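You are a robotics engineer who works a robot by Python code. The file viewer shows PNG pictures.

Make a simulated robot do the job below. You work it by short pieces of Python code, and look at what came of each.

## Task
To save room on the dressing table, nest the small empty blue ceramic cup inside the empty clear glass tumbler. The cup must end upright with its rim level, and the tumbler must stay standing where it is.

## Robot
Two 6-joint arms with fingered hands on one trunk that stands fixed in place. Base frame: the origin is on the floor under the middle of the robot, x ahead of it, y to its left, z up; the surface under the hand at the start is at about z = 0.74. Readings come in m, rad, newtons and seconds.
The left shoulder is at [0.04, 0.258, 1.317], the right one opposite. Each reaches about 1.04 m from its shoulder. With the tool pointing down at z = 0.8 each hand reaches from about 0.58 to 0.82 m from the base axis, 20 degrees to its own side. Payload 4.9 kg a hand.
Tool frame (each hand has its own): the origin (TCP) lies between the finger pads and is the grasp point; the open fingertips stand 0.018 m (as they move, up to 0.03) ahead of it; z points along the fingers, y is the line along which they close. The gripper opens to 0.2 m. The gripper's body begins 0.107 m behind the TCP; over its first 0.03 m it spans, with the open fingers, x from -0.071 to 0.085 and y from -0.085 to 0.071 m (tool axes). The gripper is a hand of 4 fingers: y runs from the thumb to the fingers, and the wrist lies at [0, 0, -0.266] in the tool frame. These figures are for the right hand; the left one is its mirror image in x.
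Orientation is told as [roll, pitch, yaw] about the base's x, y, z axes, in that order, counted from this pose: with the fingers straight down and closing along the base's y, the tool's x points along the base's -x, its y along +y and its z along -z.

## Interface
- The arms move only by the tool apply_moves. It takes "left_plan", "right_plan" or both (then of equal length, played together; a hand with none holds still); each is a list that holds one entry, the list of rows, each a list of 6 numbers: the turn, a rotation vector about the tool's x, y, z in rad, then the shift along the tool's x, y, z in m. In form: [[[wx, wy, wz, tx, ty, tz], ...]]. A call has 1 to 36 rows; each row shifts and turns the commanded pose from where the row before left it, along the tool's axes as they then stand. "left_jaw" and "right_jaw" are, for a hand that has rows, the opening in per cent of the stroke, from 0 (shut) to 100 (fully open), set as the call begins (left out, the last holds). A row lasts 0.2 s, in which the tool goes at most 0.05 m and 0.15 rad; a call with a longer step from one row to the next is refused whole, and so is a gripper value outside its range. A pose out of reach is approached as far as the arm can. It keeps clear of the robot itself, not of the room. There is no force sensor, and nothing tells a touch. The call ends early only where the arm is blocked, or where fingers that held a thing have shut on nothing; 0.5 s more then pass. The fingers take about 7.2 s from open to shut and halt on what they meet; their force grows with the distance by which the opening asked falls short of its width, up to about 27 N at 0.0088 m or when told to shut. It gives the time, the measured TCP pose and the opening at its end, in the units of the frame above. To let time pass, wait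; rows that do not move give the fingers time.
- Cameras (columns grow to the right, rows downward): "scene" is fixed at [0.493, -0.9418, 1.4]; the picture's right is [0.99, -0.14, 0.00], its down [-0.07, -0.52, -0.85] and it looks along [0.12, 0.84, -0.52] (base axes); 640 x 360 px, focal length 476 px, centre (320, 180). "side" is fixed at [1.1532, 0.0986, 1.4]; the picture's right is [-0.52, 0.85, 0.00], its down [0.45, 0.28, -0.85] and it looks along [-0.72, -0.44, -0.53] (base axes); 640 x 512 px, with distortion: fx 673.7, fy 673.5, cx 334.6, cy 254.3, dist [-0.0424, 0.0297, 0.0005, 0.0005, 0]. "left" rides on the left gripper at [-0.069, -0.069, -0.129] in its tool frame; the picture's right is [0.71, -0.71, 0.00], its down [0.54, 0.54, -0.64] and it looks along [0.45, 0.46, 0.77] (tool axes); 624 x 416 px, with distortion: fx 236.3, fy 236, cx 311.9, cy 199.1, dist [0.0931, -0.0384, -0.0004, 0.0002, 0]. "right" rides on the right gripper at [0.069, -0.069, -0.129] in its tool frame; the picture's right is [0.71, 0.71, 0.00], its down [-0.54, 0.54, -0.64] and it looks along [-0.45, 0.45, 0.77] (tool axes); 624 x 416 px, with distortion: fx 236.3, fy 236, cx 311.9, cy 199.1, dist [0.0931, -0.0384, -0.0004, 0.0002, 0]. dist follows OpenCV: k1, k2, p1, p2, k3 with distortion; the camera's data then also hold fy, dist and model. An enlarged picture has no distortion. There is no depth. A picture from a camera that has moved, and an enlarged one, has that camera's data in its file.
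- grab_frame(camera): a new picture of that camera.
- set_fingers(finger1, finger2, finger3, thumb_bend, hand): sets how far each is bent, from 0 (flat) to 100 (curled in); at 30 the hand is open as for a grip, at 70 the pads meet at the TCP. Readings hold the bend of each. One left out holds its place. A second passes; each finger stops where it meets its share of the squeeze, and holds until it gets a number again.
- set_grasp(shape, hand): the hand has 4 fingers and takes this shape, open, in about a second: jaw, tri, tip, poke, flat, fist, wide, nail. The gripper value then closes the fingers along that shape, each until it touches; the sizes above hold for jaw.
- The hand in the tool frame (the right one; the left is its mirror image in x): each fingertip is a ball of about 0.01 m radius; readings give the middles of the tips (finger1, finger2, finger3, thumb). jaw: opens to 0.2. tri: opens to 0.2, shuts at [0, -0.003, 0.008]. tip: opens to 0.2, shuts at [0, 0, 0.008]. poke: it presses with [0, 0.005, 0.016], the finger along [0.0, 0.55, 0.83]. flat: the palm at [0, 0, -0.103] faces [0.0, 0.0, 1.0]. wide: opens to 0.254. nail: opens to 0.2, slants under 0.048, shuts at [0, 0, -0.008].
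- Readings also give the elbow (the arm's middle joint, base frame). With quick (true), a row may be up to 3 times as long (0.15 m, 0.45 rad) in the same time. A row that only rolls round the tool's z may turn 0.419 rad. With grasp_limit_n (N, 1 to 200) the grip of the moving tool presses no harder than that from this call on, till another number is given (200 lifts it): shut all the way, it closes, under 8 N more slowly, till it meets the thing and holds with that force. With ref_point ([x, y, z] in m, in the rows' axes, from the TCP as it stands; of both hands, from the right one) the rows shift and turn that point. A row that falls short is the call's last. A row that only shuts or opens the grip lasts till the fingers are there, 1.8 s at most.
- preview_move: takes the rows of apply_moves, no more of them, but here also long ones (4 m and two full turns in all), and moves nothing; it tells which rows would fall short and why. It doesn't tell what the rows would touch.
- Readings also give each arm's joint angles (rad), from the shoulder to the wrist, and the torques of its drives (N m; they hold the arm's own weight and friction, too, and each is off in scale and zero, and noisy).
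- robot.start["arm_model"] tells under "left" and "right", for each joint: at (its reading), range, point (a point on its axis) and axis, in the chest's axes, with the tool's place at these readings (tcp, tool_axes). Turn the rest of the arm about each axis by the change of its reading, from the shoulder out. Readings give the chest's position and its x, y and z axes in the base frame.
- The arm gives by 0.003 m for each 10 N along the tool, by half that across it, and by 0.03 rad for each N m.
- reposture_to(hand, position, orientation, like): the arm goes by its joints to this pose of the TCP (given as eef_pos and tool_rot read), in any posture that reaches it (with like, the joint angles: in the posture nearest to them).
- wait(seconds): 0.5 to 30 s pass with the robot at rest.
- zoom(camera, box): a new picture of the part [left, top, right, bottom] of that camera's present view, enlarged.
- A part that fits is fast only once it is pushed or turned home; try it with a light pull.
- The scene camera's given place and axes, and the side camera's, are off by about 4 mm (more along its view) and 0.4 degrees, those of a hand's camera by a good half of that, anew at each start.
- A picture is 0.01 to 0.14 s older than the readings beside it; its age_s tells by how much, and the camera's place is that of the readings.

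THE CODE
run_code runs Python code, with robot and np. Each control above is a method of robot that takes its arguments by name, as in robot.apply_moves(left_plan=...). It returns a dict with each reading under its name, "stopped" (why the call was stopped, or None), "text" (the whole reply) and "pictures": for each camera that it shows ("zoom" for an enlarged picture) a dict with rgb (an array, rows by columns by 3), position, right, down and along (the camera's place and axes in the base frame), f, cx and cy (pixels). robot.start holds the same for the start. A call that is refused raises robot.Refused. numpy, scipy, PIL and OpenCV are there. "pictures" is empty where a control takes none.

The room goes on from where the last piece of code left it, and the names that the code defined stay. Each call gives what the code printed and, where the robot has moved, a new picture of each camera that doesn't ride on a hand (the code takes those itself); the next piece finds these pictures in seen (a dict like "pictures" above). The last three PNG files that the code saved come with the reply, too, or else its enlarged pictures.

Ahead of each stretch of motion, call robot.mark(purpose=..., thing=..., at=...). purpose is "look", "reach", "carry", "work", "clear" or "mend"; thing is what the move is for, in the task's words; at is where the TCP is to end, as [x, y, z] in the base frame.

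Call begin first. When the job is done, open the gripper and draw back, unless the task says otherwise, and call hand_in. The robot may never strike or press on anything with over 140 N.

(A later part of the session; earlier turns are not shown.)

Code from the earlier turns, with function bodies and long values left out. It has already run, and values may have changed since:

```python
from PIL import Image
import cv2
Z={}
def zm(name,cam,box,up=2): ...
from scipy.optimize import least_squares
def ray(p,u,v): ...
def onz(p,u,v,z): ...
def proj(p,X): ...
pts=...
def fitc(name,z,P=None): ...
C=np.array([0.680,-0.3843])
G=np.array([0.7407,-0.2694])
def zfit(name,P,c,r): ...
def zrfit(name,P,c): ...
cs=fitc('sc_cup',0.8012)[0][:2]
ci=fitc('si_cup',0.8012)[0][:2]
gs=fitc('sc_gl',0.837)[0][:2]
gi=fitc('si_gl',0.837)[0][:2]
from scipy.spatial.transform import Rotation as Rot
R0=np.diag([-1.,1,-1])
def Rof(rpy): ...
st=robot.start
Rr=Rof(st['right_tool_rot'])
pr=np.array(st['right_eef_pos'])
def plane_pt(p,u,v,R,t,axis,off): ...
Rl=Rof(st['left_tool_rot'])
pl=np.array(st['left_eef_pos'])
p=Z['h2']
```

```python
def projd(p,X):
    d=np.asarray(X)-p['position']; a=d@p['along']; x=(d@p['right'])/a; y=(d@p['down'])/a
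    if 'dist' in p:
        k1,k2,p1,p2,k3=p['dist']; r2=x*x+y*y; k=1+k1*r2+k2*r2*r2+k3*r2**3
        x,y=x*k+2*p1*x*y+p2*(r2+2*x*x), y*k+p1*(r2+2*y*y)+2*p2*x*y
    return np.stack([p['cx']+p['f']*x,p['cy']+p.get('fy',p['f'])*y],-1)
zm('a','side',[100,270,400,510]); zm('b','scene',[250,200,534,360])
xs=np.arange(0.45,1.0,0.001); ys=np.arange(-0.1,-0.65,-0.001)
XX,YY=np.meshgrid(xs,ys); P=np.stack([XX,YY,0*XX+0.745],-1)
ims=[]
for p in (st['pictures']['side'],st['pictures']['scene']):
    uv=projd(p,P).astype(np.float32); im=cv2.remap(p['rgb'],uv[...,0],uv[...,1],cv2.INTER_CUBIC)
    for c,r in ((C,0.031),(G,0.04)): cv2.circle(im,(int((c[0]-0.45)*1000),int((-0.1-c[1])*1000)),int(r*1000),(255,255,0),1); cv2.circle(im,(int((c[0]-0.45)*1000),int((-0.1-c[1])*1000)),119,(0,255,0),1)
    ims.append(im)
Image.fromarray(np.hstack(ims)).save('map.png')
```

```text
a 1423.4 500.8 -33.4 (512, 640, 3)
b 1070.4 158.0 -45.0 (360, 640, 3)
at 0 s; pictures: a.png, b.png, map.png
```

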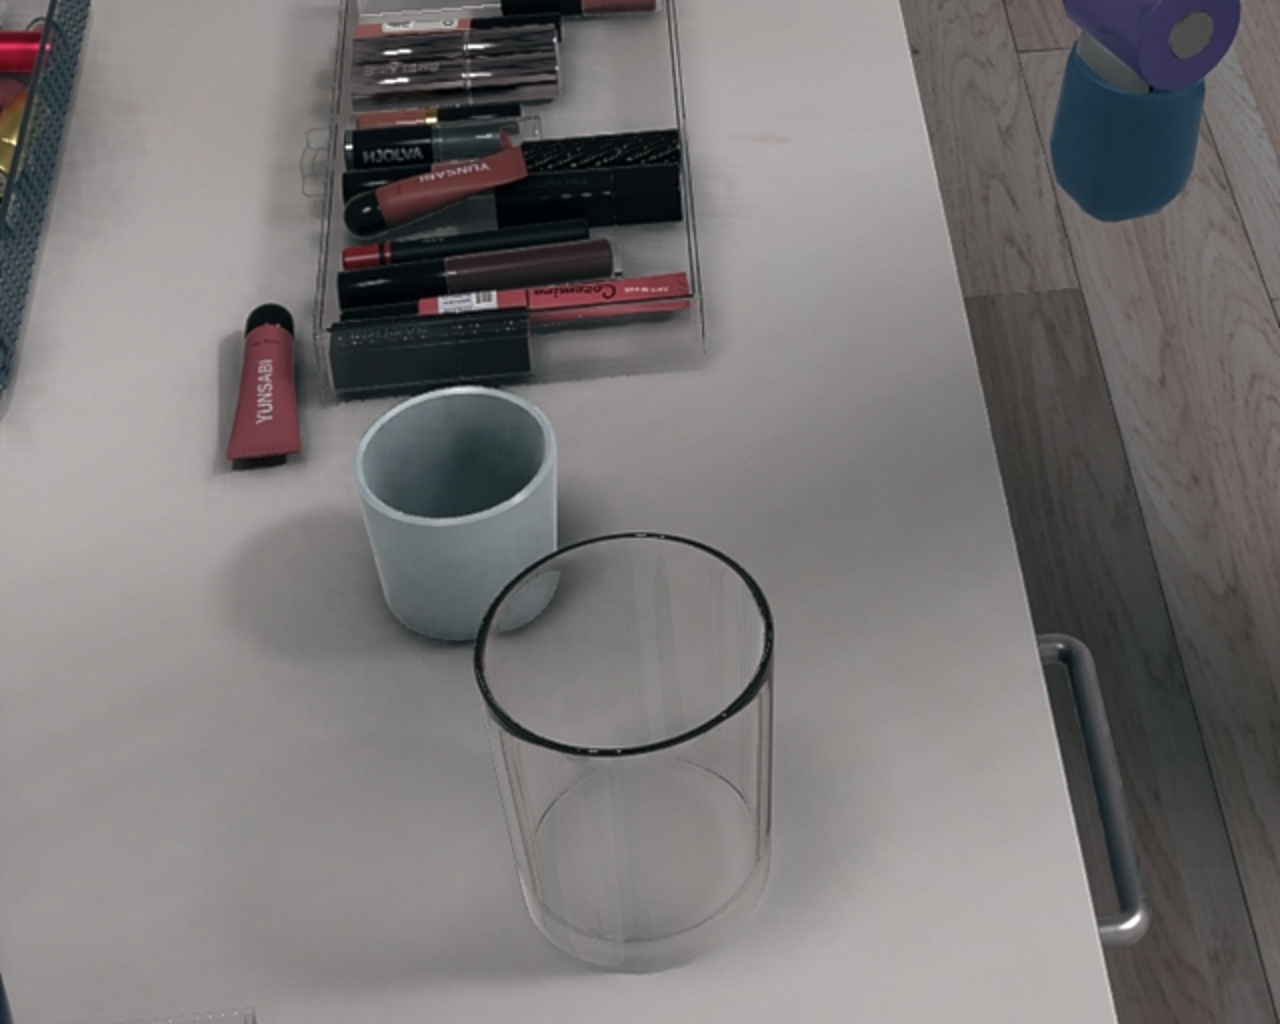

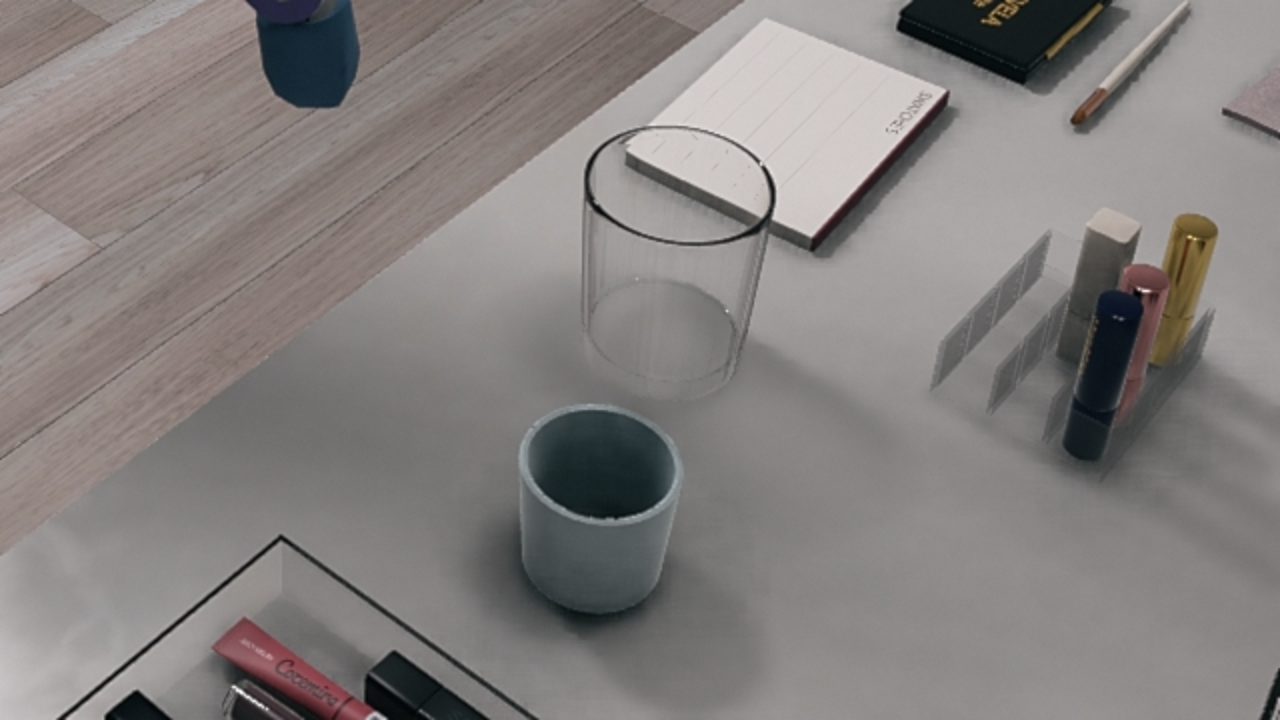

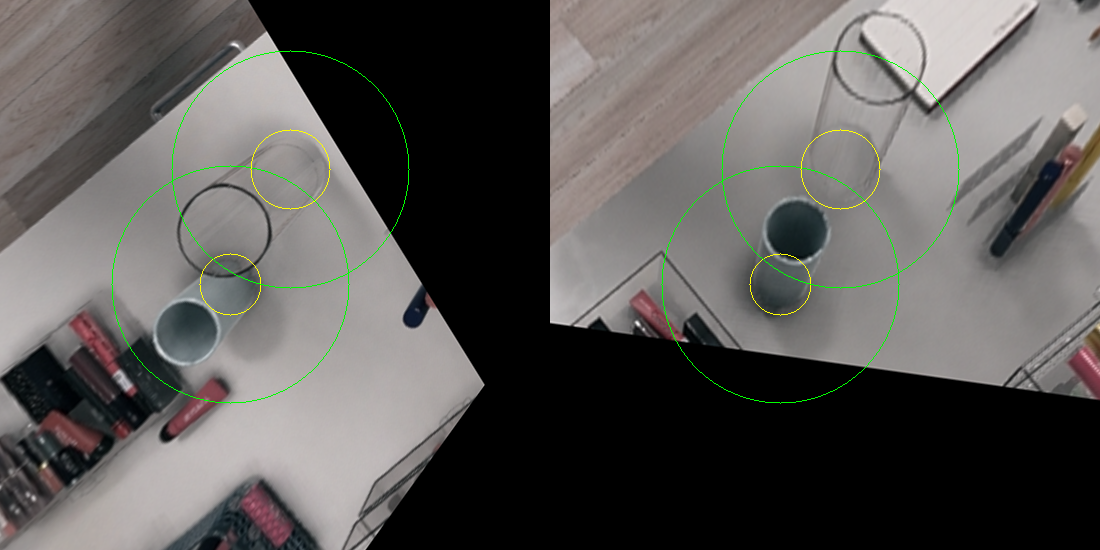

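```python
def Rgrip(az,al):
    az=np.radians(az); al=np.radians(al)
    Ry=Rof([0,0,az-np.radians(225)]); d=np.array([np.cos(az),np.sin(az),0])
    return Rot.from_rotvec(np.cross([0,0,1],d)*al).as_matrix()@Ry
def rows_from(poses,p0,R0_):
    rows=[]; p,R=p0,R0_
    for q,S in poses:
        rows.append([*Rot.from_matrix(R.T@S).as_rotvec(),*(R.T@(q-p))]); p,R=q,S
    return [[[float(v) for v in r] for r in rows]]
def sm(n):
    t=np.arange(1,n+1)/n; return t*t*(3-2*t)
def line(p0,Ra,p1,Rb,n):
    w=Rot.from_matrix(Ra.T@Rb).as_rotvec()
    return [(p0+(p1-p0)*s,Ra@Rot.from_rotvec(w*s).as_matrix()) for s in sm(n)]
AZ=200.5; Rg=Rgrip(AZ,23); print(Rg.T)
mid=np.array([-0.009,0.009,0.011])
hov=np.array([*C,0.835])-Rg@mid
print(hov)
plan=rows_from(line(pr,Rr,hov,Rg,16),pr,Rr)
print(np.abs(np.array(plan)).max(1))
print(robot.preview_move(right_plan=plan)['text'])
wp=[(hov,Rg),(np.array([*C,0.792])-Rg@mid,Rg),(np.array([*C,0.91])-Rg@mid,Rg),(np.array([*G,0.91])-Rg@mid,Rg),(np.array([*G,0.803])-Rg@mid,Rg)]
print(robot.preview_move(right_plan=rows_from(wp,pr,Rr))['text'])
```

```text
[[-0.85730947  0.43437894 -0.27628863]
 [ 0.36204144  0.89027557  0.27628863]
 [ 0.36598698  0.13683693 -0.92050485]]
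[ 0.66499999 -0.38990828  0.84015236]
[[2.63850036e-02 2.64665505e-02 4.95134369e-05 1.09275132e-02
  1.55067375e-02 3.05691506e-02]]
right hand would fall short: row 11, 12, 13, 14, 15 (row 11: joint 2 at its end (1 is at the shoulder); short by 0.008 m and 0.0 rad; another posture of the arm reaches the last pose)
right fingertips at the last pose, as now bent (base frame): [[0.573, -0.342, 0.802], [0.706, -0.292, 0.862], [0.76, -0.436, 0.862], [0.627, -0.487, 0.802]]
right hand would fall short: row 1, 2, 3, 4, 5 (row 1: joint 2 at its end (1 is at the shoulder); short by 0.1 m and 0.105 rad; another posture of the arm reaches the last pose)
right fingertips at the last pose, as now bent (base frame): [[0.634, -0.227, 0.77], [0.767, -0.177, 0.83], [0.821, -0.321, 0.83], [0.688, -0.372, 0.77]]
at 0 s; pictures: scene, side
```

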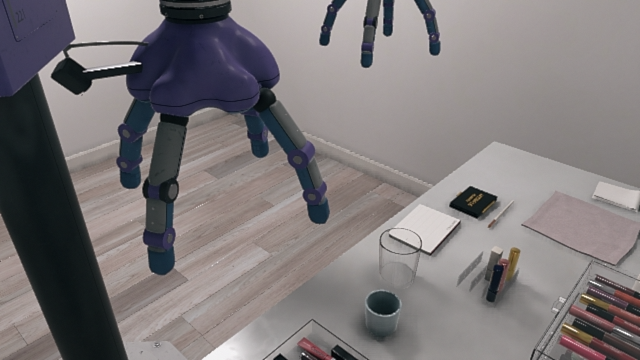

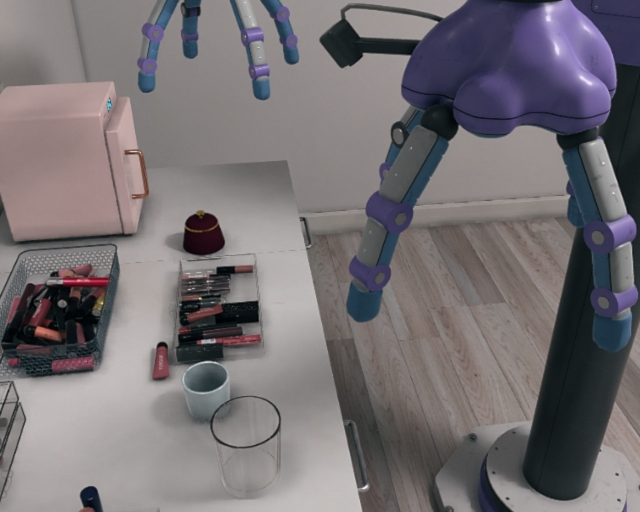

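```python
AM=st['arm_model']; CH=np.array([0,0,1.317]); IDX=[0,1,3,4,5,6]
def rod(a,t):
    K=np.array([[0,-a[2],a[1]],[a[2],0,-a[0]],[-a[1],a[0],0]]); return np.eye(3)+np.sin(t)*K+(1-np.cos(t))*K@K
MM={}
for h in AM:
    m=AM[h]; U,_,V=np.linalg.svd(np.array(m['tool_axes']).T)
    MM[h]=dict(ax=[np.array(m['axis'][i])/np.linalg.norm(m['axis'][i]) for i in IDX],pt=[np.array(m['point'][i]) for i in IDX],at=np.array(m['at'])[IDX],rg=np.array(m['range'])[IDX],tcp=np.array(m['tcp']),R=U@V)
def fk(h,q,jac=False):
    m=MM[h]; R=np.eye(3); t=np.zeros(3); A=[];Pp=[]
    for i in range(6):
        A.append(R@m['ax'][i]); Pp.append(R@m['pt'][i]+t+CH)
        Ri=rod(m['ax'][i],q[i]-m['at'][i]); t=t+R@(m['pt'][i]-Ri@m['pt'][i]); R=R@Ri
    p=R@m['tcp']+t+CH; S=R@m['R']
    if jac:
        A=np.array(A);Pp=np.array(Pp); return p,S,np.vstack([np.cross(A,p-Pp).T,A.T]),Pp
    return p,S
def ik(h,p,S,q,it=60):
    q=np.array(q,float)
    for _ in range(it):
        a,B,J,_p=fk(h,q,True); e=np.r_[p-a,Rot.from_matrix(S@B.T).as_rotvec()]
        if np.linalg.norm(e)<1e-5: return q
        dq=np.linalg.solve(J.T@J+1e-5*np.eye(6),J.T@e); q+=dq*min(1,0.5/np.abs(dq).max())
    return None
def marg(h,q): rg=MM[h]['rg']; return min((q-rg[:,0]).min(),(rg[:,1]-q).min())
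rng=np.random.default_rng(0)
def allik(h,p,S,n=25):
    out=[]
    for _ in range(n):
        q=ik(h,p,S,rng.uniform(*MM[h]['rg'].T),30)
        if q is None: continue
        q=(q+np.pi)%(2*np.pi)-np.pi
        if marg(h,q)>0 and not any(np.abs(q-o).max()<0.01 for o in out): out.append(q)
    return sorted(out,key=lambda q:q[3])
np.set_printoptions(suppress=True,linewidth=200,precision=4)
print(MM['right']['at'])
for az in (135,165,200,230,260):
    R_=Rgrip(az,23)
    for nm,x in (('cup',[*C,0.792]),('gl ',[*G,0.803]),('glh',[*G,0.90])):
        print(az,nm,[q.round(2).tolist() for q in allik('right',np.array(x)-R_@mid,R_)])
```

```text
[ 0.125   1.6575  1.9609 -2.1214  2.0309  1.7094]
135 cup [[0.36, 0.09, 1.45, 0.39, -1.83, 0.54], [0.36, 0.09, 1.45, 2.38, 1.83, 2.53]]
135 gl  [[0.54, -0.13, 1.2, 0.14, -1.77, 0.59], [0.54, -0.13, 1.2, 2.18, 1.77, 2.63]]
135 glh [[0.6, -0.15, 1.35, 0.27, -2.05, 0.65], [0.6, -0.15, 1.35, 2.03, 2.05, 2.42]]
165 cup [[0.28, 0.23, 1.54, 0.65, -1.71, -0.01], [0.28, 0.23, 1.54, 2.75, 1.71, 2.08]]
165 gl  [[0.44, -0.04, 1.35, 0.37, -1.69, -0.0], [0.44, -0.04, 1.35, 2.48, 1.69, 2.11]]
165 glh [[0.51, -0.05, 1.5, 0.51, -1.99, 0.11], [0.51, -0.05, 1.5, 2.34, 1.99, 1.94]]
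200 cup [[0.29, 0.38, 1.46, 1.03, -1.67, -0.67]]
200 gl  [[0.46, 0.11, 1.33, 0.76, -1.7, -0.64]]
200 glh [[0.52, 0.12, 1.48, 0.91, -1.99, -0.46], [0.52, 0.12, 1.48, 2.74, 1.99, 1.37]]
230 cup [[0.42, 0.42, 1.25, 1.28, -1.79, -1.23]]
230 gl  [[0.57, 0.18, 1.14, 1.03, -1.79, -1.17]]
230 glh [[0.63, 0.2, 1.3, 1.19, -2.06, -0.94]]
260 cup [[0.65, 0.39, 0.92, 1.36, -1.98, -1.75]]
260 gl  [[0.8, 0.19, 0.76, 1.14, -1.89, -1.72]]
260 glh [[0.82, 0.21, 0.97, 1.33, -2.2, -1.44]]
at 0 s; pictures: none, as the robot has not moved
```

```python
q0=MM['right']['at'].copy()
def follow(h,q,p1,R1,n=10):
    p0,Ra=fk(h,q); mm=9
    for p,S in line(p0,Ra,p1,R1,n):
        q=ik(h,p,S,q)
        if q is None: return None,-9
        mm=min(mm,marg(h,q))
    return q,mm
for al in (0,23,30,36,42):
  for az in (215,230,245,260):
    R_=Rgrip(az,al); q=q0; o=[]
    for x in ([*C,0.792],[*G,0.90],[*G,0.803]):
        if q is None: break
        q,mm=follow('right',q,np.array(x)-R_@mid,R_); o.append(None if q is None else round(float(q[3]),2))
    print(al,az,o)
ps=st['pictures']['side']
print('fridge',onz(ps,135,235,0.745),onz(ps,15,241,0.745),onz(ps,105,128,0.95), 'bell',onz(ps,204,245,0.745))
print('drawers',onz(st['pictures']['scene'],590,260,0.85))
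R_=Rgrip(200,23)
for z in (0.95,1.0):
  for q1 in allik('right',np.array([*C,z])-R_@mid,R_):
    print(z,q1)
    for s in np.linspace(0,1,9):
        p,S=fk('right',q0+(q1-q0)*s); print('  ',p,S[:,2])
```

```text
0 215 [-0.28, -0.29, -0.26]
0 230 [-0.28, -0.29, -0.27]
0 245 [-0.28, -0.29, -0.27]
0 260 [-0.28, -0.3, -0.27]
23 215 [0.66, 0.45, 0.66]
23 230 [0.48, 0.37, 0.52]
23 245 [0.33, 0.26, 0.37]
23 260 [0.2, 0.15, 0.22]
30 215 [1.06, 0.9, 1.15]
30 230 [0.7, 0.63, 0.8]
30 245 [0.47, 0.43, 0.54]
30 260 [0.29, 0.26, 0.33]
36 215 [1.29, 1.28, 1.47]
36 230 [0.85, 0.84, 0.99]
36 245 [0.57, 0.55, 0.67]
36 260 [0.35, 0.34, 0.41]
42 215 [1.41, 1.53, 1.65]
42 230 [0.95, 1.0, 1.14]
42 245 [0.64, 0.66, 0.76]
42 260 [0.4, 0.41, 0.46]
fridge [ 0.3995 -0.8078  0.745 ] [ 0.5336 -0.9852  0.745 ] [ 0.3889 -0.8485  0.95  ] bell [ 0.3592 -0.6703  0.745 ]
drawers [ 1.0446 -0.3816  0.85  ]
0.95 [ 0.4257  0.4758  1.6731  1.3328 -2.1013 -0.3257]
   [ 0.4472 -0.5093  1.1245] [-0.0002  0.0001 -1.    ]
   [ 0.5367 -0.4065  1.1447] [ 0.3096  0.4405 -0.8427]
   [ 0.6189 -0.3418  1.2415] [ 0.5829  0.7153 -0.3855]
   [ 0.6843 -0.3722  1.3532] [0.783  0.6071 0.1354]
   [ 0.7323 -0.479   1.3898] [0.9081 0.1838 0.3762]
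   [ 0.7617 -0.5769  1.3114] [ 0.9546 -0.2356  0.1823]
   [ 0.7632 -0.5877  1.1623] [ 0.8891 -0.3578 -0.2853]
   [ 0.7278 -0.5056  1.0266] [ 0.6803 -0.1608 -0.7151]
   [ 0.665  -0.3898  0.9552] [ 0.3672  0.1336 -0.9205]
1.0 [ 0.4971  0.4938  1.704   1.4518 -2.252  -0.2032]
   [ 0.4472 -0.5093  1.1245] [-0.0002  0.0001 -1.    ]
   [ 0.54   -0.4028  1.1518] [ 0.3257  0.4488 -0.8321]
   [ 0.6223 -0.3382  1.2606] [ 0.6018  0.7188 -0.3481]
   [ 0.6843 -0.3751  1.3818] [0.7906 0.5829 0.1874]
   [ 0.729  -0.4881  1.4189] [0.9033 0.1345 0.4073]
   [ 0.7577 -0.5832  1.3366] [ 0.9459 -0.2742  0.1733]
   [ 0.7596 -0.584   1.1895] [ 0.8801 -0.356  -0.314 ]
   [ 0.7242 -0.497   1.0647] [ 0.6689 -0.1357 -0.7308]
   [ 0.665  -0.3898  1.0052] [ 0.3672  0.1336 -0.9205]
at 0 s; pictures: none, as the robot has not moved
```

```python
for az,al in ((200,23),(230,23),(200,0)):
    R_=Rgrip(az,al); q=q0; p0,Ra=fk('right',q); print(az,al)
    for p,S in line(p0,Ra,np.array([*C,0.835])-R_@mid,R_,24):
        qn=ik('right',p,S,q)
        if qn is None: print('  none'); continue
        q=qn; J=fk('right',q,True)[2]; print('  ',q.round(2),round(np.linalg.det(J),4))
print([q.round(2) for q in allik('right',*fk('right',q0),60)])
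```

```text
200 23
   [ 0.11  1.68  1.96 -2.09  1.99  1.73] -0.0027
   [ 0.07  1.72  1.96 -2.02  1.91  1.77] -0.004
   [ 0.02  1.78  1.96 -1.94  1.81  1.81] -0.0056
   [-0.04  1.84  1.96 -1.85  1.69  1.86] -0.0073
   [-0.1   1.9   1.95 -1.76  1.56  1.91] -0.0091
   [-0.17  1.96  1.95 -1.67  1.43  1.95] -0.0107
   [-0.24  2.03  1.94 -1.59  1.3   1.99] -0.0122
   [-0.31  2.09  1.93 -1.5   1.17  2.03] -0.0135
   [-0.39  2.16  1.91 -1.41  1.04  2.06] -0.0143
   [-0.46  2.23  1.89 -1.32  0.91  2.08] -0.0148
   [-0.54  2.29  1.87 -1.22  0.79  2.09] -0.0148
   [-0.61  2.35  1.85 -1.12  0.67  2.09] -0.0144
   [-0.68  2.41  1.82 -1.01  0.57  2.08] -0.0136
   [-0.75  2.46  1.79 -0.89  0.47  2.05] -0.0126
   [-0.82  2.51  1.76 -0.76  0.39  1.99] -0.0114
   [-0.88  2.56  1.73 -0.6   0.32  1.9 ] -0.0102
   [-0.94  2.6   1.69 -0.41  0.27  1.77] -0.0091
   [-0.99  2.63  1.66 -0.2   0.23  1.61] -0.0082
   [-1.03  2.66  1.63  0.03  0.21  1.43] -0.0077
   [-1.07  2.69  1.6   0.24  0.19  1.25] -0.0076
   [-1.1   2.71  1.57  0.41  0.19  1.1 ] -0.0076
   [-1.13  2.72  1.55  0.53  0.19  0.99] -0.0078
   [-1.14  2.73  1.54  0.61  0.19  0.92] -0.008
   [-1.15  2.73  1.54  0.64  0.19  0.9 ] -0.008
230 23
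   [ 0.11  1.68  1.96 -2.09  1.99  1.72] -0.0027
   [ 0.07  1.73  1.96 -2.01  1.91  1.76] -0.0041
   [ 0.02  1.78  1.95 -1.92  1.8   1.79] -0.0057
   [-0.04  1.84  1.95 -1.83  1.68  1.82] -0.0076
   [-0.11  1.91  1.94 -1.74  1.56  1.84] -0.0094
   [-0.18  1.97  1.93 -1.64  1.43  1.85] -0.0113
   [-0.25  2.04  1.91 -1.54  1.3   1.85] -0.0129
   [-0.33  2.1   1.89 -1.44  1.17  1.84] -0.0143
   [-0.41  2.17  1.87 -1.33  1.05  1.81] -0.0155
   [-0.48  2.23  1.84 -1.21  0.93  1.77] -0.0162
   [-0.56  2.29  1.81 -1.09  0.82  1.71] -0.0167
   [-0.64  2.35  1.78 -0.94  0.73  1.63] -0.0169
   [-0.71  2.4   1.74 -0.79  0.65  1.52] -0.017
   [-0.79  2.45  1.7  -0.62  0.59  1.39] -0.0171
   [-0.86  2.49  1.65 -0.45  0.55  1.25] -0.0173
   [-0.92  2.53  1.6  -0.28  0.52  1.09] -0.0179
   [-0.98  2.57  1.56 -0.12  0.51  0.94] -0.0188
   [-1.04  2.6   1.51  0.02  0.52  0.81] -0.02
   [-1.09  2.63  1.46  0.13  0.53  0.7 ] -0.0213
   [-1.13  2.65  1.42  0.22  0.54  0.61] -0.0226
   [-1.17  2.67  1.38  0.28  0.56  0.54] -0.0237
   [-1.2   2.68  1.36  0.32  0.57  0.5 ] -0.0247
   [-1.21  2.69  1.34  0.35  0.58  0.47] -0.0252
   [-1.22  2.69  1.33  0.36  0.58  0.46] -0.0254
200 0
   [ 0.1   1.7   1.96 -2.06  1.97  1.74] -0.0033
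   [ 0.04  1.78  1.96 -1.95  1.85  1.79] -0.0055
   [-0.03  1.86  1.95 -1.84  1.73  1.83] -0.008
   [-0.1   1.95  1.94 -1.73  1.6   1.87] -0.0106
   [-0.18  2.04  1.92 -1.62  1.47  1.91] -0.0131
   [-0.26  2.12  1.91 -1.51  1.36  1.93] -0.0154
   [-0.34  2.2   1.89 -1.4   1.24  1.95] -0.0175
   [-0.42  2.29  1.86 -1.3   1.14  1.95] -0.0193
   [-0.5   2.36  1.83 -1.19  1.05  1.95] -0.0209
   [-0.58  2.44  1.79 -1.08  0.97  1.94] -0.0223
   [-0.65  2.5   1.75 -0.98  0.91  1.92] -0.0236
   [-0.72  2.57  1.71 -0.88  0.85  1.89] -0.0248
   [-0.79  2.62  1.66 -0.78  0.81  1.86] -0.026
   [-0.86  2.67  1.61 -0.7   0.78  1.83] -0.0273
   [-0.92  2.72  1.56 -0.62  0.77  1.8 ] -0.0286
   [-0.98  2.76  1.5  -0.55  0.76  1.77] -0.03
   [-1.04  2.79  1.45 -0.49  0.75  1.74] -0.0313
   [-1.09  2.82  1.4  -0.44  0.76  1.72] -0.0326
   [-1.13  2.85  1.34 -0.4   0.76  1.7 ] -0.0338
   [-1.17  2.87  1.3  -0.37  0.77  1.69] -0.0348
   [-1.21  2.88  1.26 -0.35  0.78  1.68] -0.0356
   [-1.23  2.89  1.23 -0.34  0.79  1.67] -0.0361
   [-1.25  2.9   1.21 -0.33  0.79  1.66] -0.0364
   [-1.25  2.9   1.2  -0.33  0.8   1.66] -0.0365
[array([ 0.23,  1.48,  1.96, -2.4 ,  2.29,  1.57]), array([ 0.13,  1.66,  1.96, -2.12,  2.03,  1.71]), array([ 0.12,  1.66,  1.96,  2.38, -2.03, -0.08]), array([ 0.23,  1.48,  1.96,  2.41, -2.29,  0.09])]
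at 0 s; pictures: none, as the robot has not moved
```

```python
def show(r):
    print(r['stopped'],r['time']); 
    for k in ('eef_pos','tool_rot','width','bend','fingertips','joint angles','joint torques'): print(' ',k,np.array(r['right_'+k]).tolist())
def rpy(R): return Rot.from_matrix(R@R0.T).as_euler('xyz')
tgt=np.array([*C,0.95])-Rg@mid
robot.mark(purpose='reach',thing='small blue ceramic cup',at=(np.array([*C,0.792])-Rg@mid).tolist())
r=robot.set_fingers(finger1=48,finger2=67.5,finger3=67.5,thumb_bend=48,hand='right'); show(r)
r=robot.reposture_to(hand='right',position=tgt.tolist(),orientation=rpy(Rg).tolist(),like=[0.43,0.48,0,1.67,1.33,-2.10,-0.33]); show(r)
zm('a','side',[90,170,390,410]); zm('b','scene',[220,130,540,310])
Image.fromarray(robot.grab_frame(camera='right')['pictures']['right']['rgb']).resize((1248,832),Image.BICUBIC).save('r.png')
```

```text
None 1.3
  eef_pos [0.448, -0.5094, 1.1247]
  tool_rot [0.001, 0.0, -0.428]
  width 0.0954
  bend [42.0, 50.0, 50.0, 48.0]
  fingertips [[0.0778, 0.0002, 0.0123], [0.0, 0.0584, 0.0146], [-0.0581, 0.0006, 0.0156], [0.0003, -0.0794, 0.0126]]
  joint angles [0.126, 1.658, 0.0, 1.962, -2.121, 2.032, 1.709]
  joint torques [14.8, 20.74, -0.51, 1.1, -0.21, 0.12, -0.01]
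None 10.4
  eef_pos [0.6659, -0.3889, 0.9555]
  tool_rot [0.293, -0.28, -0.47]
  width 0.0765
  bend [48.0, 67.0, 67.0, 48.0]
  fingertips [[0.0657, -0.0002, 0.0086], [0.0001, 0.0194, 0.008], [-0.0187, 0.0002, 0.0078], [-0.0002, -0.0648, 0.0078]]
  joint angles [0.426, 0.478, 0.0, 1.672, 1.337, -2.096, -0.337]
  joint torques [23.95, 10.74, -1.12, 12.49, -0.05, 0.51, -0.05]
a 1427.4 522.1 179.7 (512, 640, 3)
b 951.5 200.0 100.0 (360, 640, 3)
at 10 s; pictures: scene, side, a.png, b.png, r.png
```

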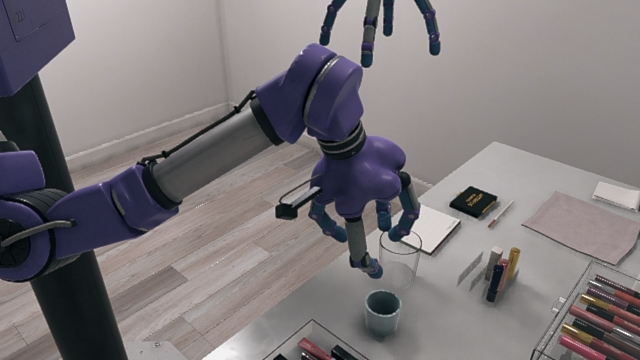

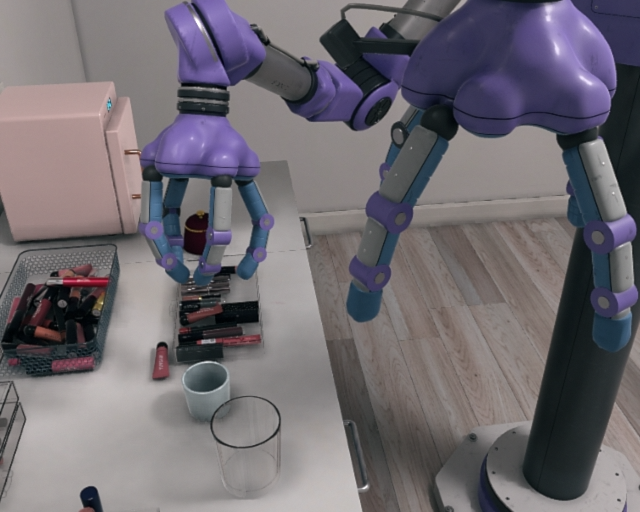

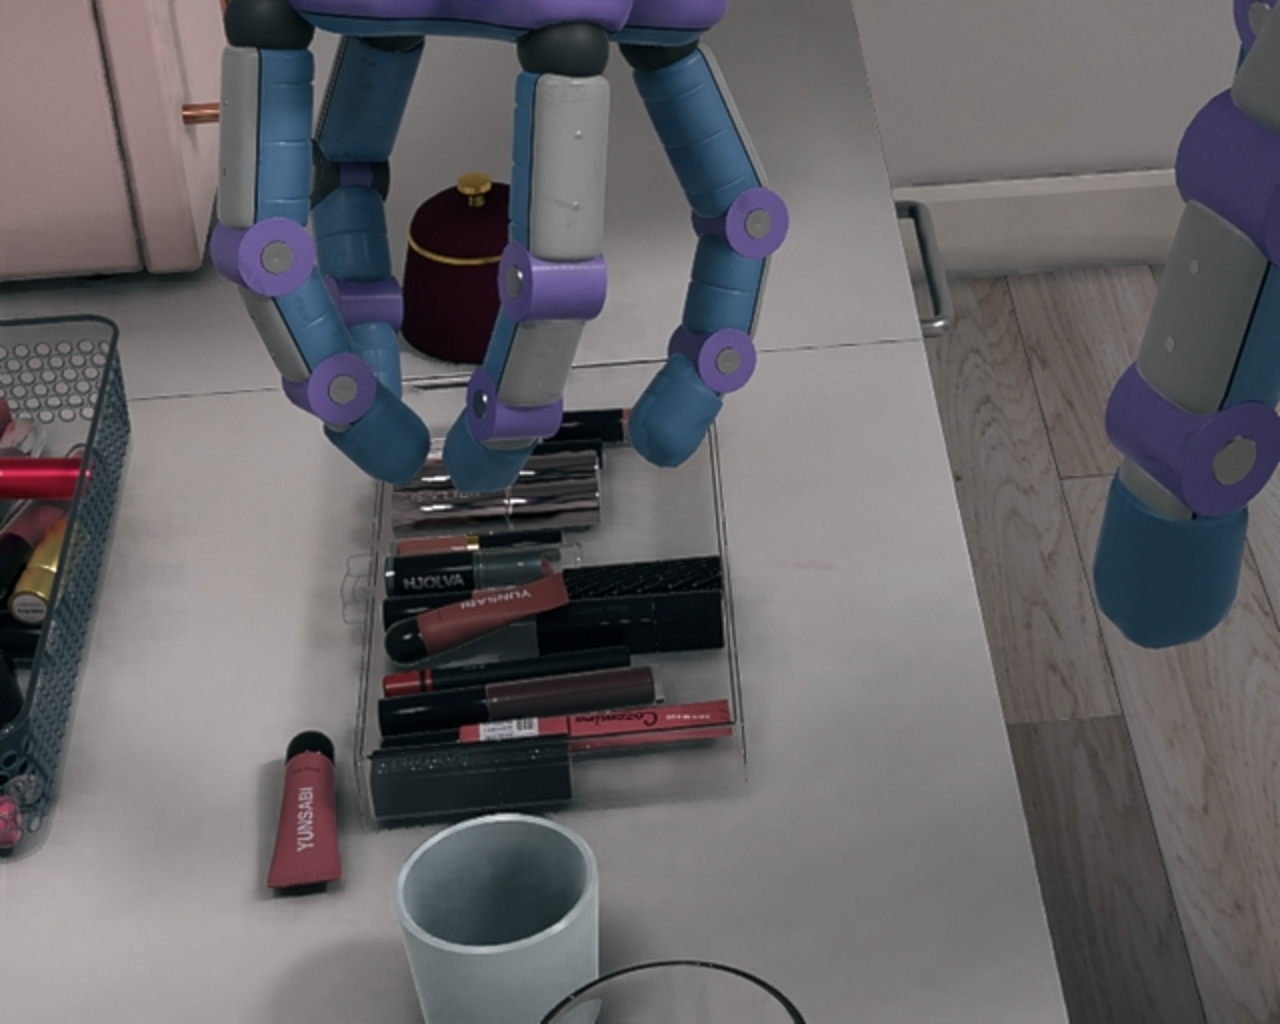

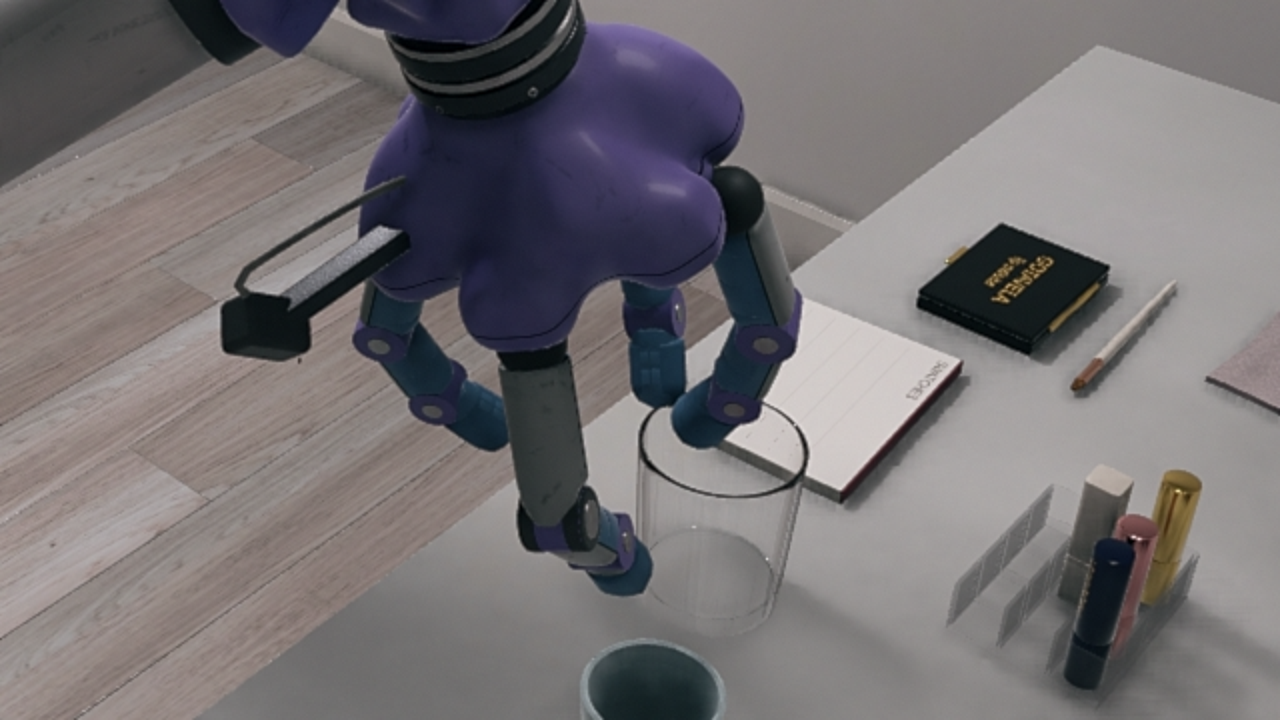

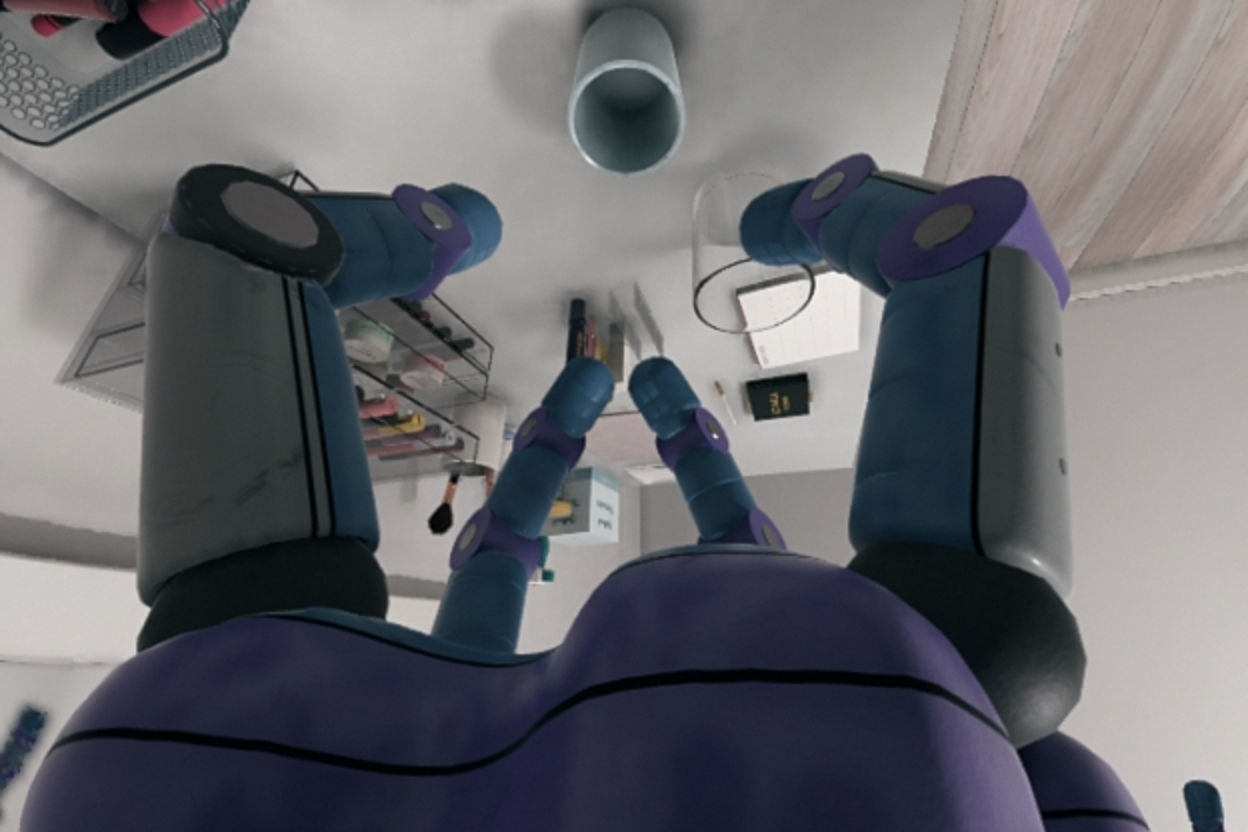

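```python
def pose(r): return np.array(r['right_eef_pos']),Rof(r['right_tool_rot'])
pc,Rc=pose(r)
p=Z['a']
print('f3',plane_pt(p,277,257,Rc,pc,1,0.012),plane_pt(p,343,388,Rc,pc,1,0.011),plane_pt(p,395,448,Rc,pc,1,0),plane_pt(p,268,15,Rc,pc,1,0))
print('f1',plane_pt(p,757,224,Rc,pc,1,0.012),plane_pt(p,728,361,Rc,pc,1,0.011),plane_pt(p,664,433,Rc,pc,1,0))
p=Z['b']
print('f3',plane_pt(p,765,345,Rc,pc,1,-0.012),plane_pt(p,734,410,Rc,pc,1,-0.011),plane_pt(p,699,420,Rc,pc,1,0),plane_pt(p,733,197,Rc,pc,1,0))
zm('a2','side',[135,215,242,301]); zm('rz','right',[215,160,410,290]); zm('rc','right',[240,0,390,100])
```

```text
f3 [-0.0601  0.012  -0.053 ] [-0.0403  0.011  -0.0169] [-0.0203  0.      0.0029] [-0.06    0.     -0.1155]
f1 [ 0.0837  0.012  -0.0607] [ 0.0772  0.011  -0.0202] [0.0632 0.     0.0028]
f3 [-0.0567 -0.012  -0.0506] [-0.037  -0.011  -0.0137] [-0.0176  0.      0.0057] [-0.0584  0.     -0.112 ]
a2 3995.4 1189.3 234.0 (512, 640, 3)
rz 758.4 310.0 125.3 (414, 624, 3)
rc 1004.9 299.3 818.4 (414, 624, 3)
at 10 s; pictures: a2.png, rz.png, rc.png
```

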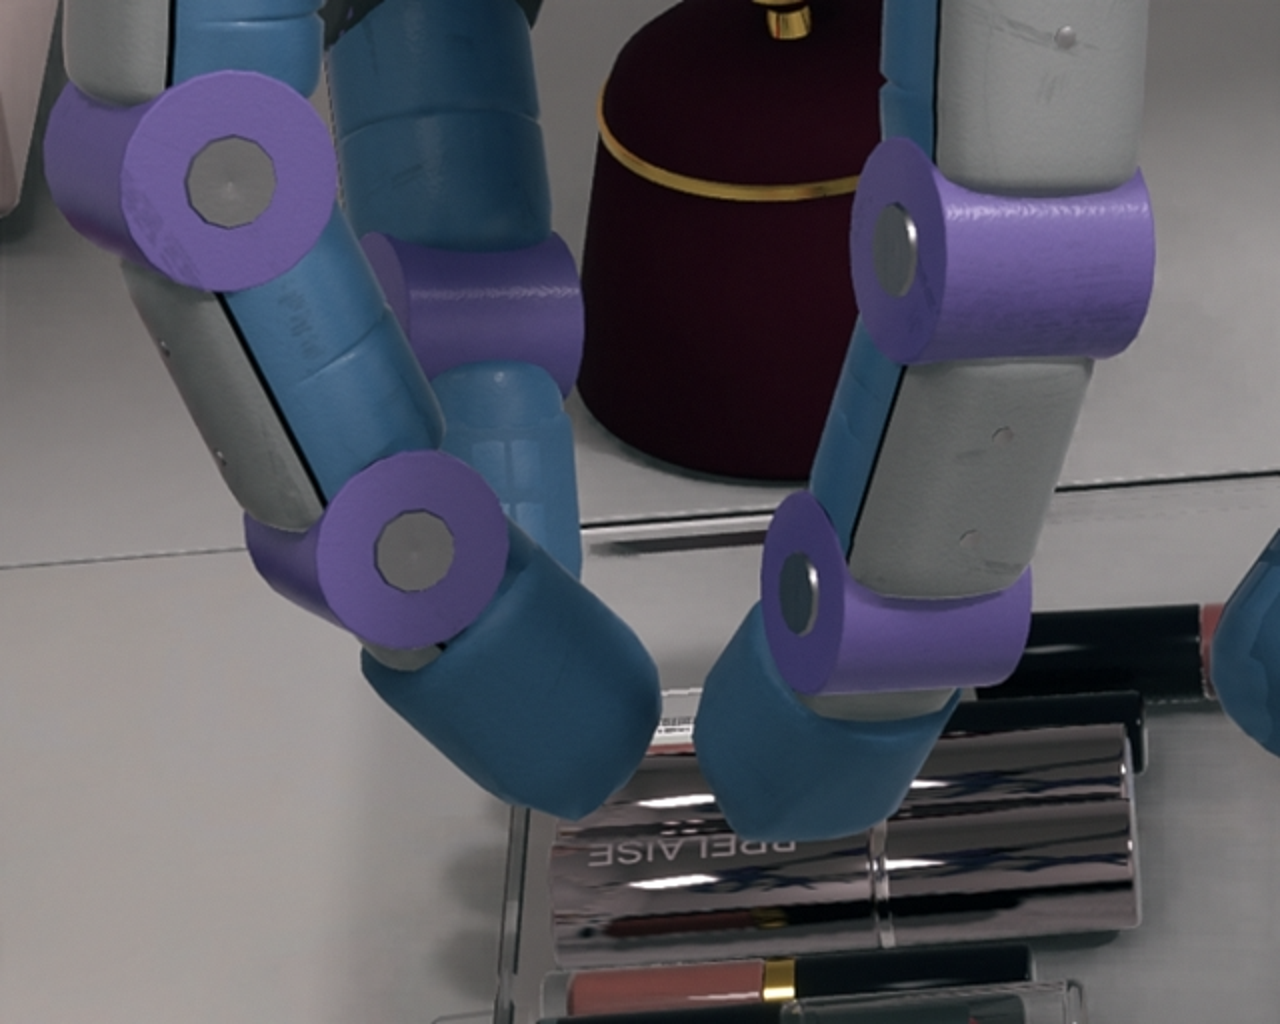

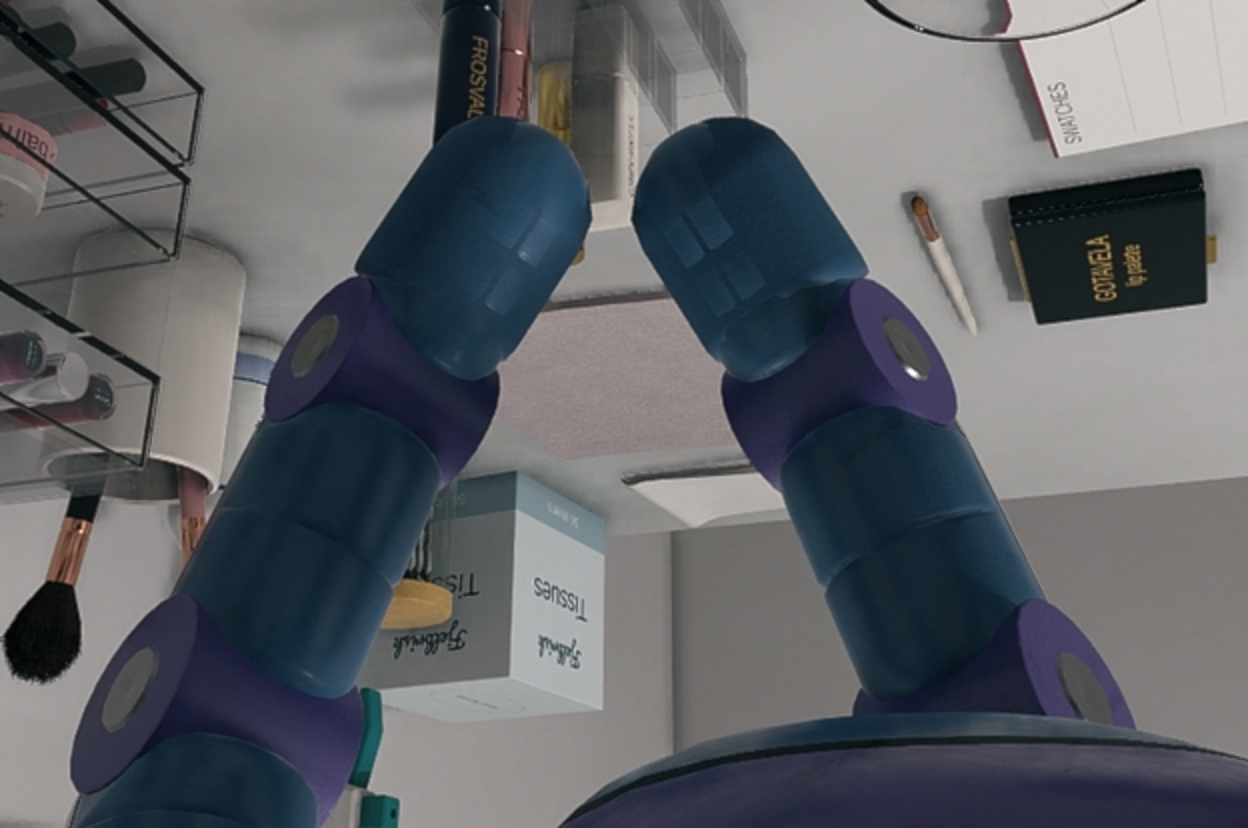

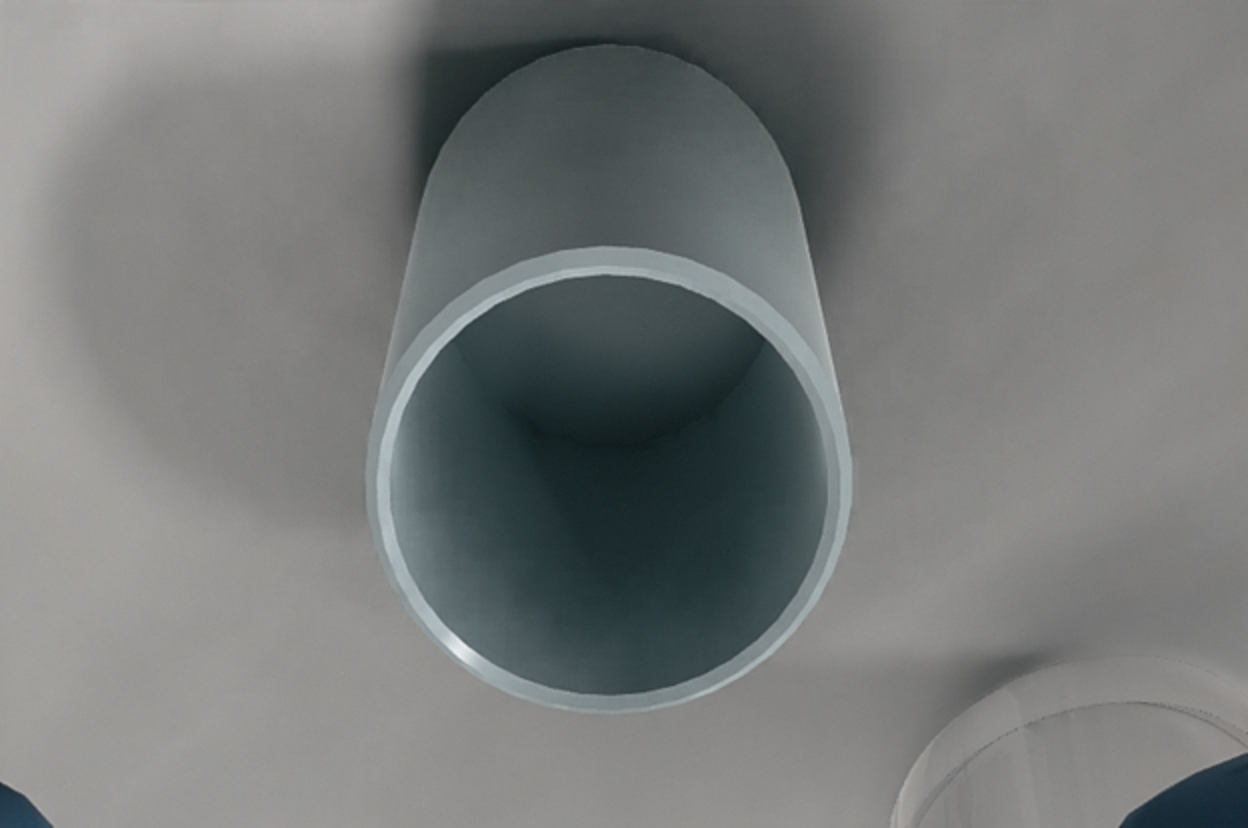

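```python
pts['rc']=[(367,480),(385,385),(440,308),(520,262),(610,246),(700,263),(780,310),(835,390),(852,480),(835,570),(780,650),(700,699),(610,714),(520,697),(440,648),(385,570)]
for z in (0.797,0.801,0.805): print(z,fitc('rc',z))
# observations of pins: (picture, cam, pose, finger dir, joint key, side, u,v)
P0=(pr,Rr); P1=(pc,Rc); PL=(pl,Rl)
ex=np.array([1.,0,0]); ey=np.array([0,1.,0]); ez=np.array([0,0,1.])
ZZ=dict(Z)
obs=[('h3','side',P0,-ex,'oP',ey,232,316),('h3','side',P0,-ex,'oD',ey,195,524),('h3','side',P0,ex,'oP',ey,1045,194),('h3','side',P0,ex,'oD',ey,1101,368),
('h3','side',P0,ey,'oP',-ex,797,347),('h3','side',P0,ey,'oD',-ex,846,566),
('h1','scene',P0,-ex,'oP',-ey,738,397),('h1','scene',P0,-ex,'oD',-ey,774,490),('h1','scene',P0,ex,'oP',-ey,313,332),('h1','scene',P0,ex,'oD',-ey,307,409),
('h2','side',PL,-ex,'oP',ey,461,600),('h2','side',PL,-ex,'oD',ey,399,777),('h2','side',PL,ey,'oP',-ex,1054,656),('h2','side',PL,ey,'oD',-ex,1071,851),
('h1','scene',PL,-ex,'oP',-ey,1066,39),('h1','scene',PL,-ex,'oD',-ey,1077,95),('h1','scene',PL,ex,'oP',-ey,823,22),('h1','scene',PL,ex,'oD',-ey,807,73),
('a2','side',P1,-ex,'cP',ey,231,182),('a2','side',P1,-ex,'cD',ey,415,550),('a2','side',P1,ey,'cP',-ex,893,249),('a2','side',P1,ey,'cD',-ex,797,594),
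('b','scene',P1,-ex,'cP',-ey,765,345),('b','scene',P1,-ex,'cD',-ey,734,410),
('rz','right',P1,-ex,'cP',-ey,129,689),('rz','right',P1,-ex,'cD',-ey,314,346),('rz','right',P1,ey,'cP',ex,1085,694),('rz','right',P1,ey,'cD',ex,906,348)]
cir=[('sc_cup','scene',0),('si_cup','side',0),('rc','right',0),('sc_gl','scene',1),('si_gl','side',1)]
CI={'scene':0,'side':1,'right':2}; JK={'oP':0,'oD':1,'cP':2,'cD':3}
def fix(p,cam,x=None):
    e=(XB if x is None else x)[6*CI[cam]:6*CI[cam]+6]; M=np.stack([p['right'],p['down'],p['along']],1)
    N=M@Rot.from_rotvec(e[3:]).as_matrix(); q=dict(p); q.update(position=p['position']+M@e[:3],right=N[:,0],down=N[:,1],along=N[:,2]); return q
def res(x):
    o=list(x[:18]/np.array(([.003,.003,.006,.005,.005,.005]*2+[.0017,.0017,.003,.003,.003,.003])))
    for nm,cam,(t,R),d,k,s,u,v in obs:
        j=JK[k]; X=t+R@(d*x[18+2*j]+ez*x[19+2*j]+s*x[26+j%2]); p=fix(ZZ[nm],cam,x)
        o+=list((proj(p,X)-[u/2,v/2])/p['f']*np.linalg.norm(X-p['position'])/(0.0004 if cam=='right' else 0.001))
    for nm,cam,i in cir:
        c=x[28+4*i:32+4*i]; p=fix(ZZ[nm],cam,x)
        o+=[(np.hypot(*(onz(p,u/2,v/2,c[2])[:2]-c[:2]))-c[3])/(0.001 if cam=='right' else 0.0005) for u,v in pts[nm]]
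    return np.array(o)
x0=np.r_[np.zeros(18),.092,-.063,.1055,-.024,.058,-.052,.0387,-.0153,.012,.011,*C,.801,.031,*G,.837,.04]
s=least_squares(res,x0,x_scale=0.001); XB=s.x
print(XB[:18].reshape(3,6)); print(XB[18:28]); print(XB[28:].reshape(2,4)); print(np.sqrt(np.diag(np.linalg.inv(s.jac.T@s.jac)))[18:]); print(s.fun.round(1))
```

```text
0.797 (array([ 0.6807, -0.3825,  0.0302]), np.float64(0.0003401732038124765))
0.801 (array([ 0.6782, -0.3835,  0.0297]), np.float64(0.00033447038372330304))
0.805 (array([ 0.6757, -0.3845,  0.0292]), np.float64(0.0003287675636581))
[[ 0.0025  0.0037  0.0023  0.0007 -0.0013 -0.0058]
 [-0.0002  0.0022 -0.0007 -0.0058  0.0028 -0.0036]
 [ 0.0018  0.0027 -0.0024 -0.0003 -0.0001 -0.0028]]
[ 0.0931 -0.0567  0.1063 -0.0171  0.0571 -0.0452  0.0375 -0.0087  0.011   0.0101]
[[ 0.6832 -0.3802  0.7944  0.0309]
 [ 0.7436 -0.2653  0.8313  0.04  ]]
[0.0004 0.0014 0.0004 0.0014 0.0006 0.0014 0.0005 0.0015 0.0004 0.0004 0.0007 0.0005 0.0017 0.0001 0.0007 0.0005 0.0016 0.0001]
[ 0.8  1.2  0.4  0.1 -0.3 -1.2 -0.1  0.7 -0.1 -1.2  0.6 -0.7  1.1  1.6 -0.8 -0.1 -0.  -0.9 -0.4 -0.5 -0.4 -0.1  0.2 -0.1  0.1  0.1 -0.2 -0.4  0.  -0.2  0.7  0.2  0.4  0.2 -0.6  0.1 -0.5  0.5  0.3
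 -0.1  0.2  0.1 -0.3 -0.  -0.6 -0.  -0.4  0.1 -0.1 -0.7  0.6  0.9  0.3  0.2  0.6  0.2  0.3  0.2  0.2  0.3  0.3  0.   0.3  0.3  0.2  0.1  0.4  0.5  0.1  0.1  0.1 -0.1 -0.   0.1  0.  -0.1 -0.1 -0.1
 -0.1 -0.1 -0.5 -0.  -0.  -0.1 -0.7  0.2  0.4 -0.4 -0.5  0.  -0.4  0.3  0.6  0.4  0.  -0.3 -0.6 -0.1  0.8  0.5 -0.1 -0.3  0.2  0.2 -0.2  0.1  0.3  0.  -0.  -0.1  0.2  0.1 -0.1  0.2  0.5  0.5  0.1
 -0.1 -0.  -0.1  0.6 -0.3 -0.6 -0.7 -0.2  1.   0.6 -0.5 -0.7  0.2 -0.7  0.4 -0.5 -0.1 -0.1  0.3  0.1  0.3  0.2  0.2  0.  -0.3  0.1  0.5  0.2]
at 10 s; pictures: none, as the robot has not moved
```

```python
C=XB[28:30].copy(); ZC=XB[30]; G=XB[32:34].copy(); ZG=XB[34]
zm('t1','scene',[250,300,357,360]); zm('t2','side',[160,300,280,396])
```

```text
t1 2845.5 418.7 -716.6 (360, 640, 3)
t2 3569.8 929.3 -242.6 (512, 640, 3)
at 10 s; pictures: t1.png, t2.png
```

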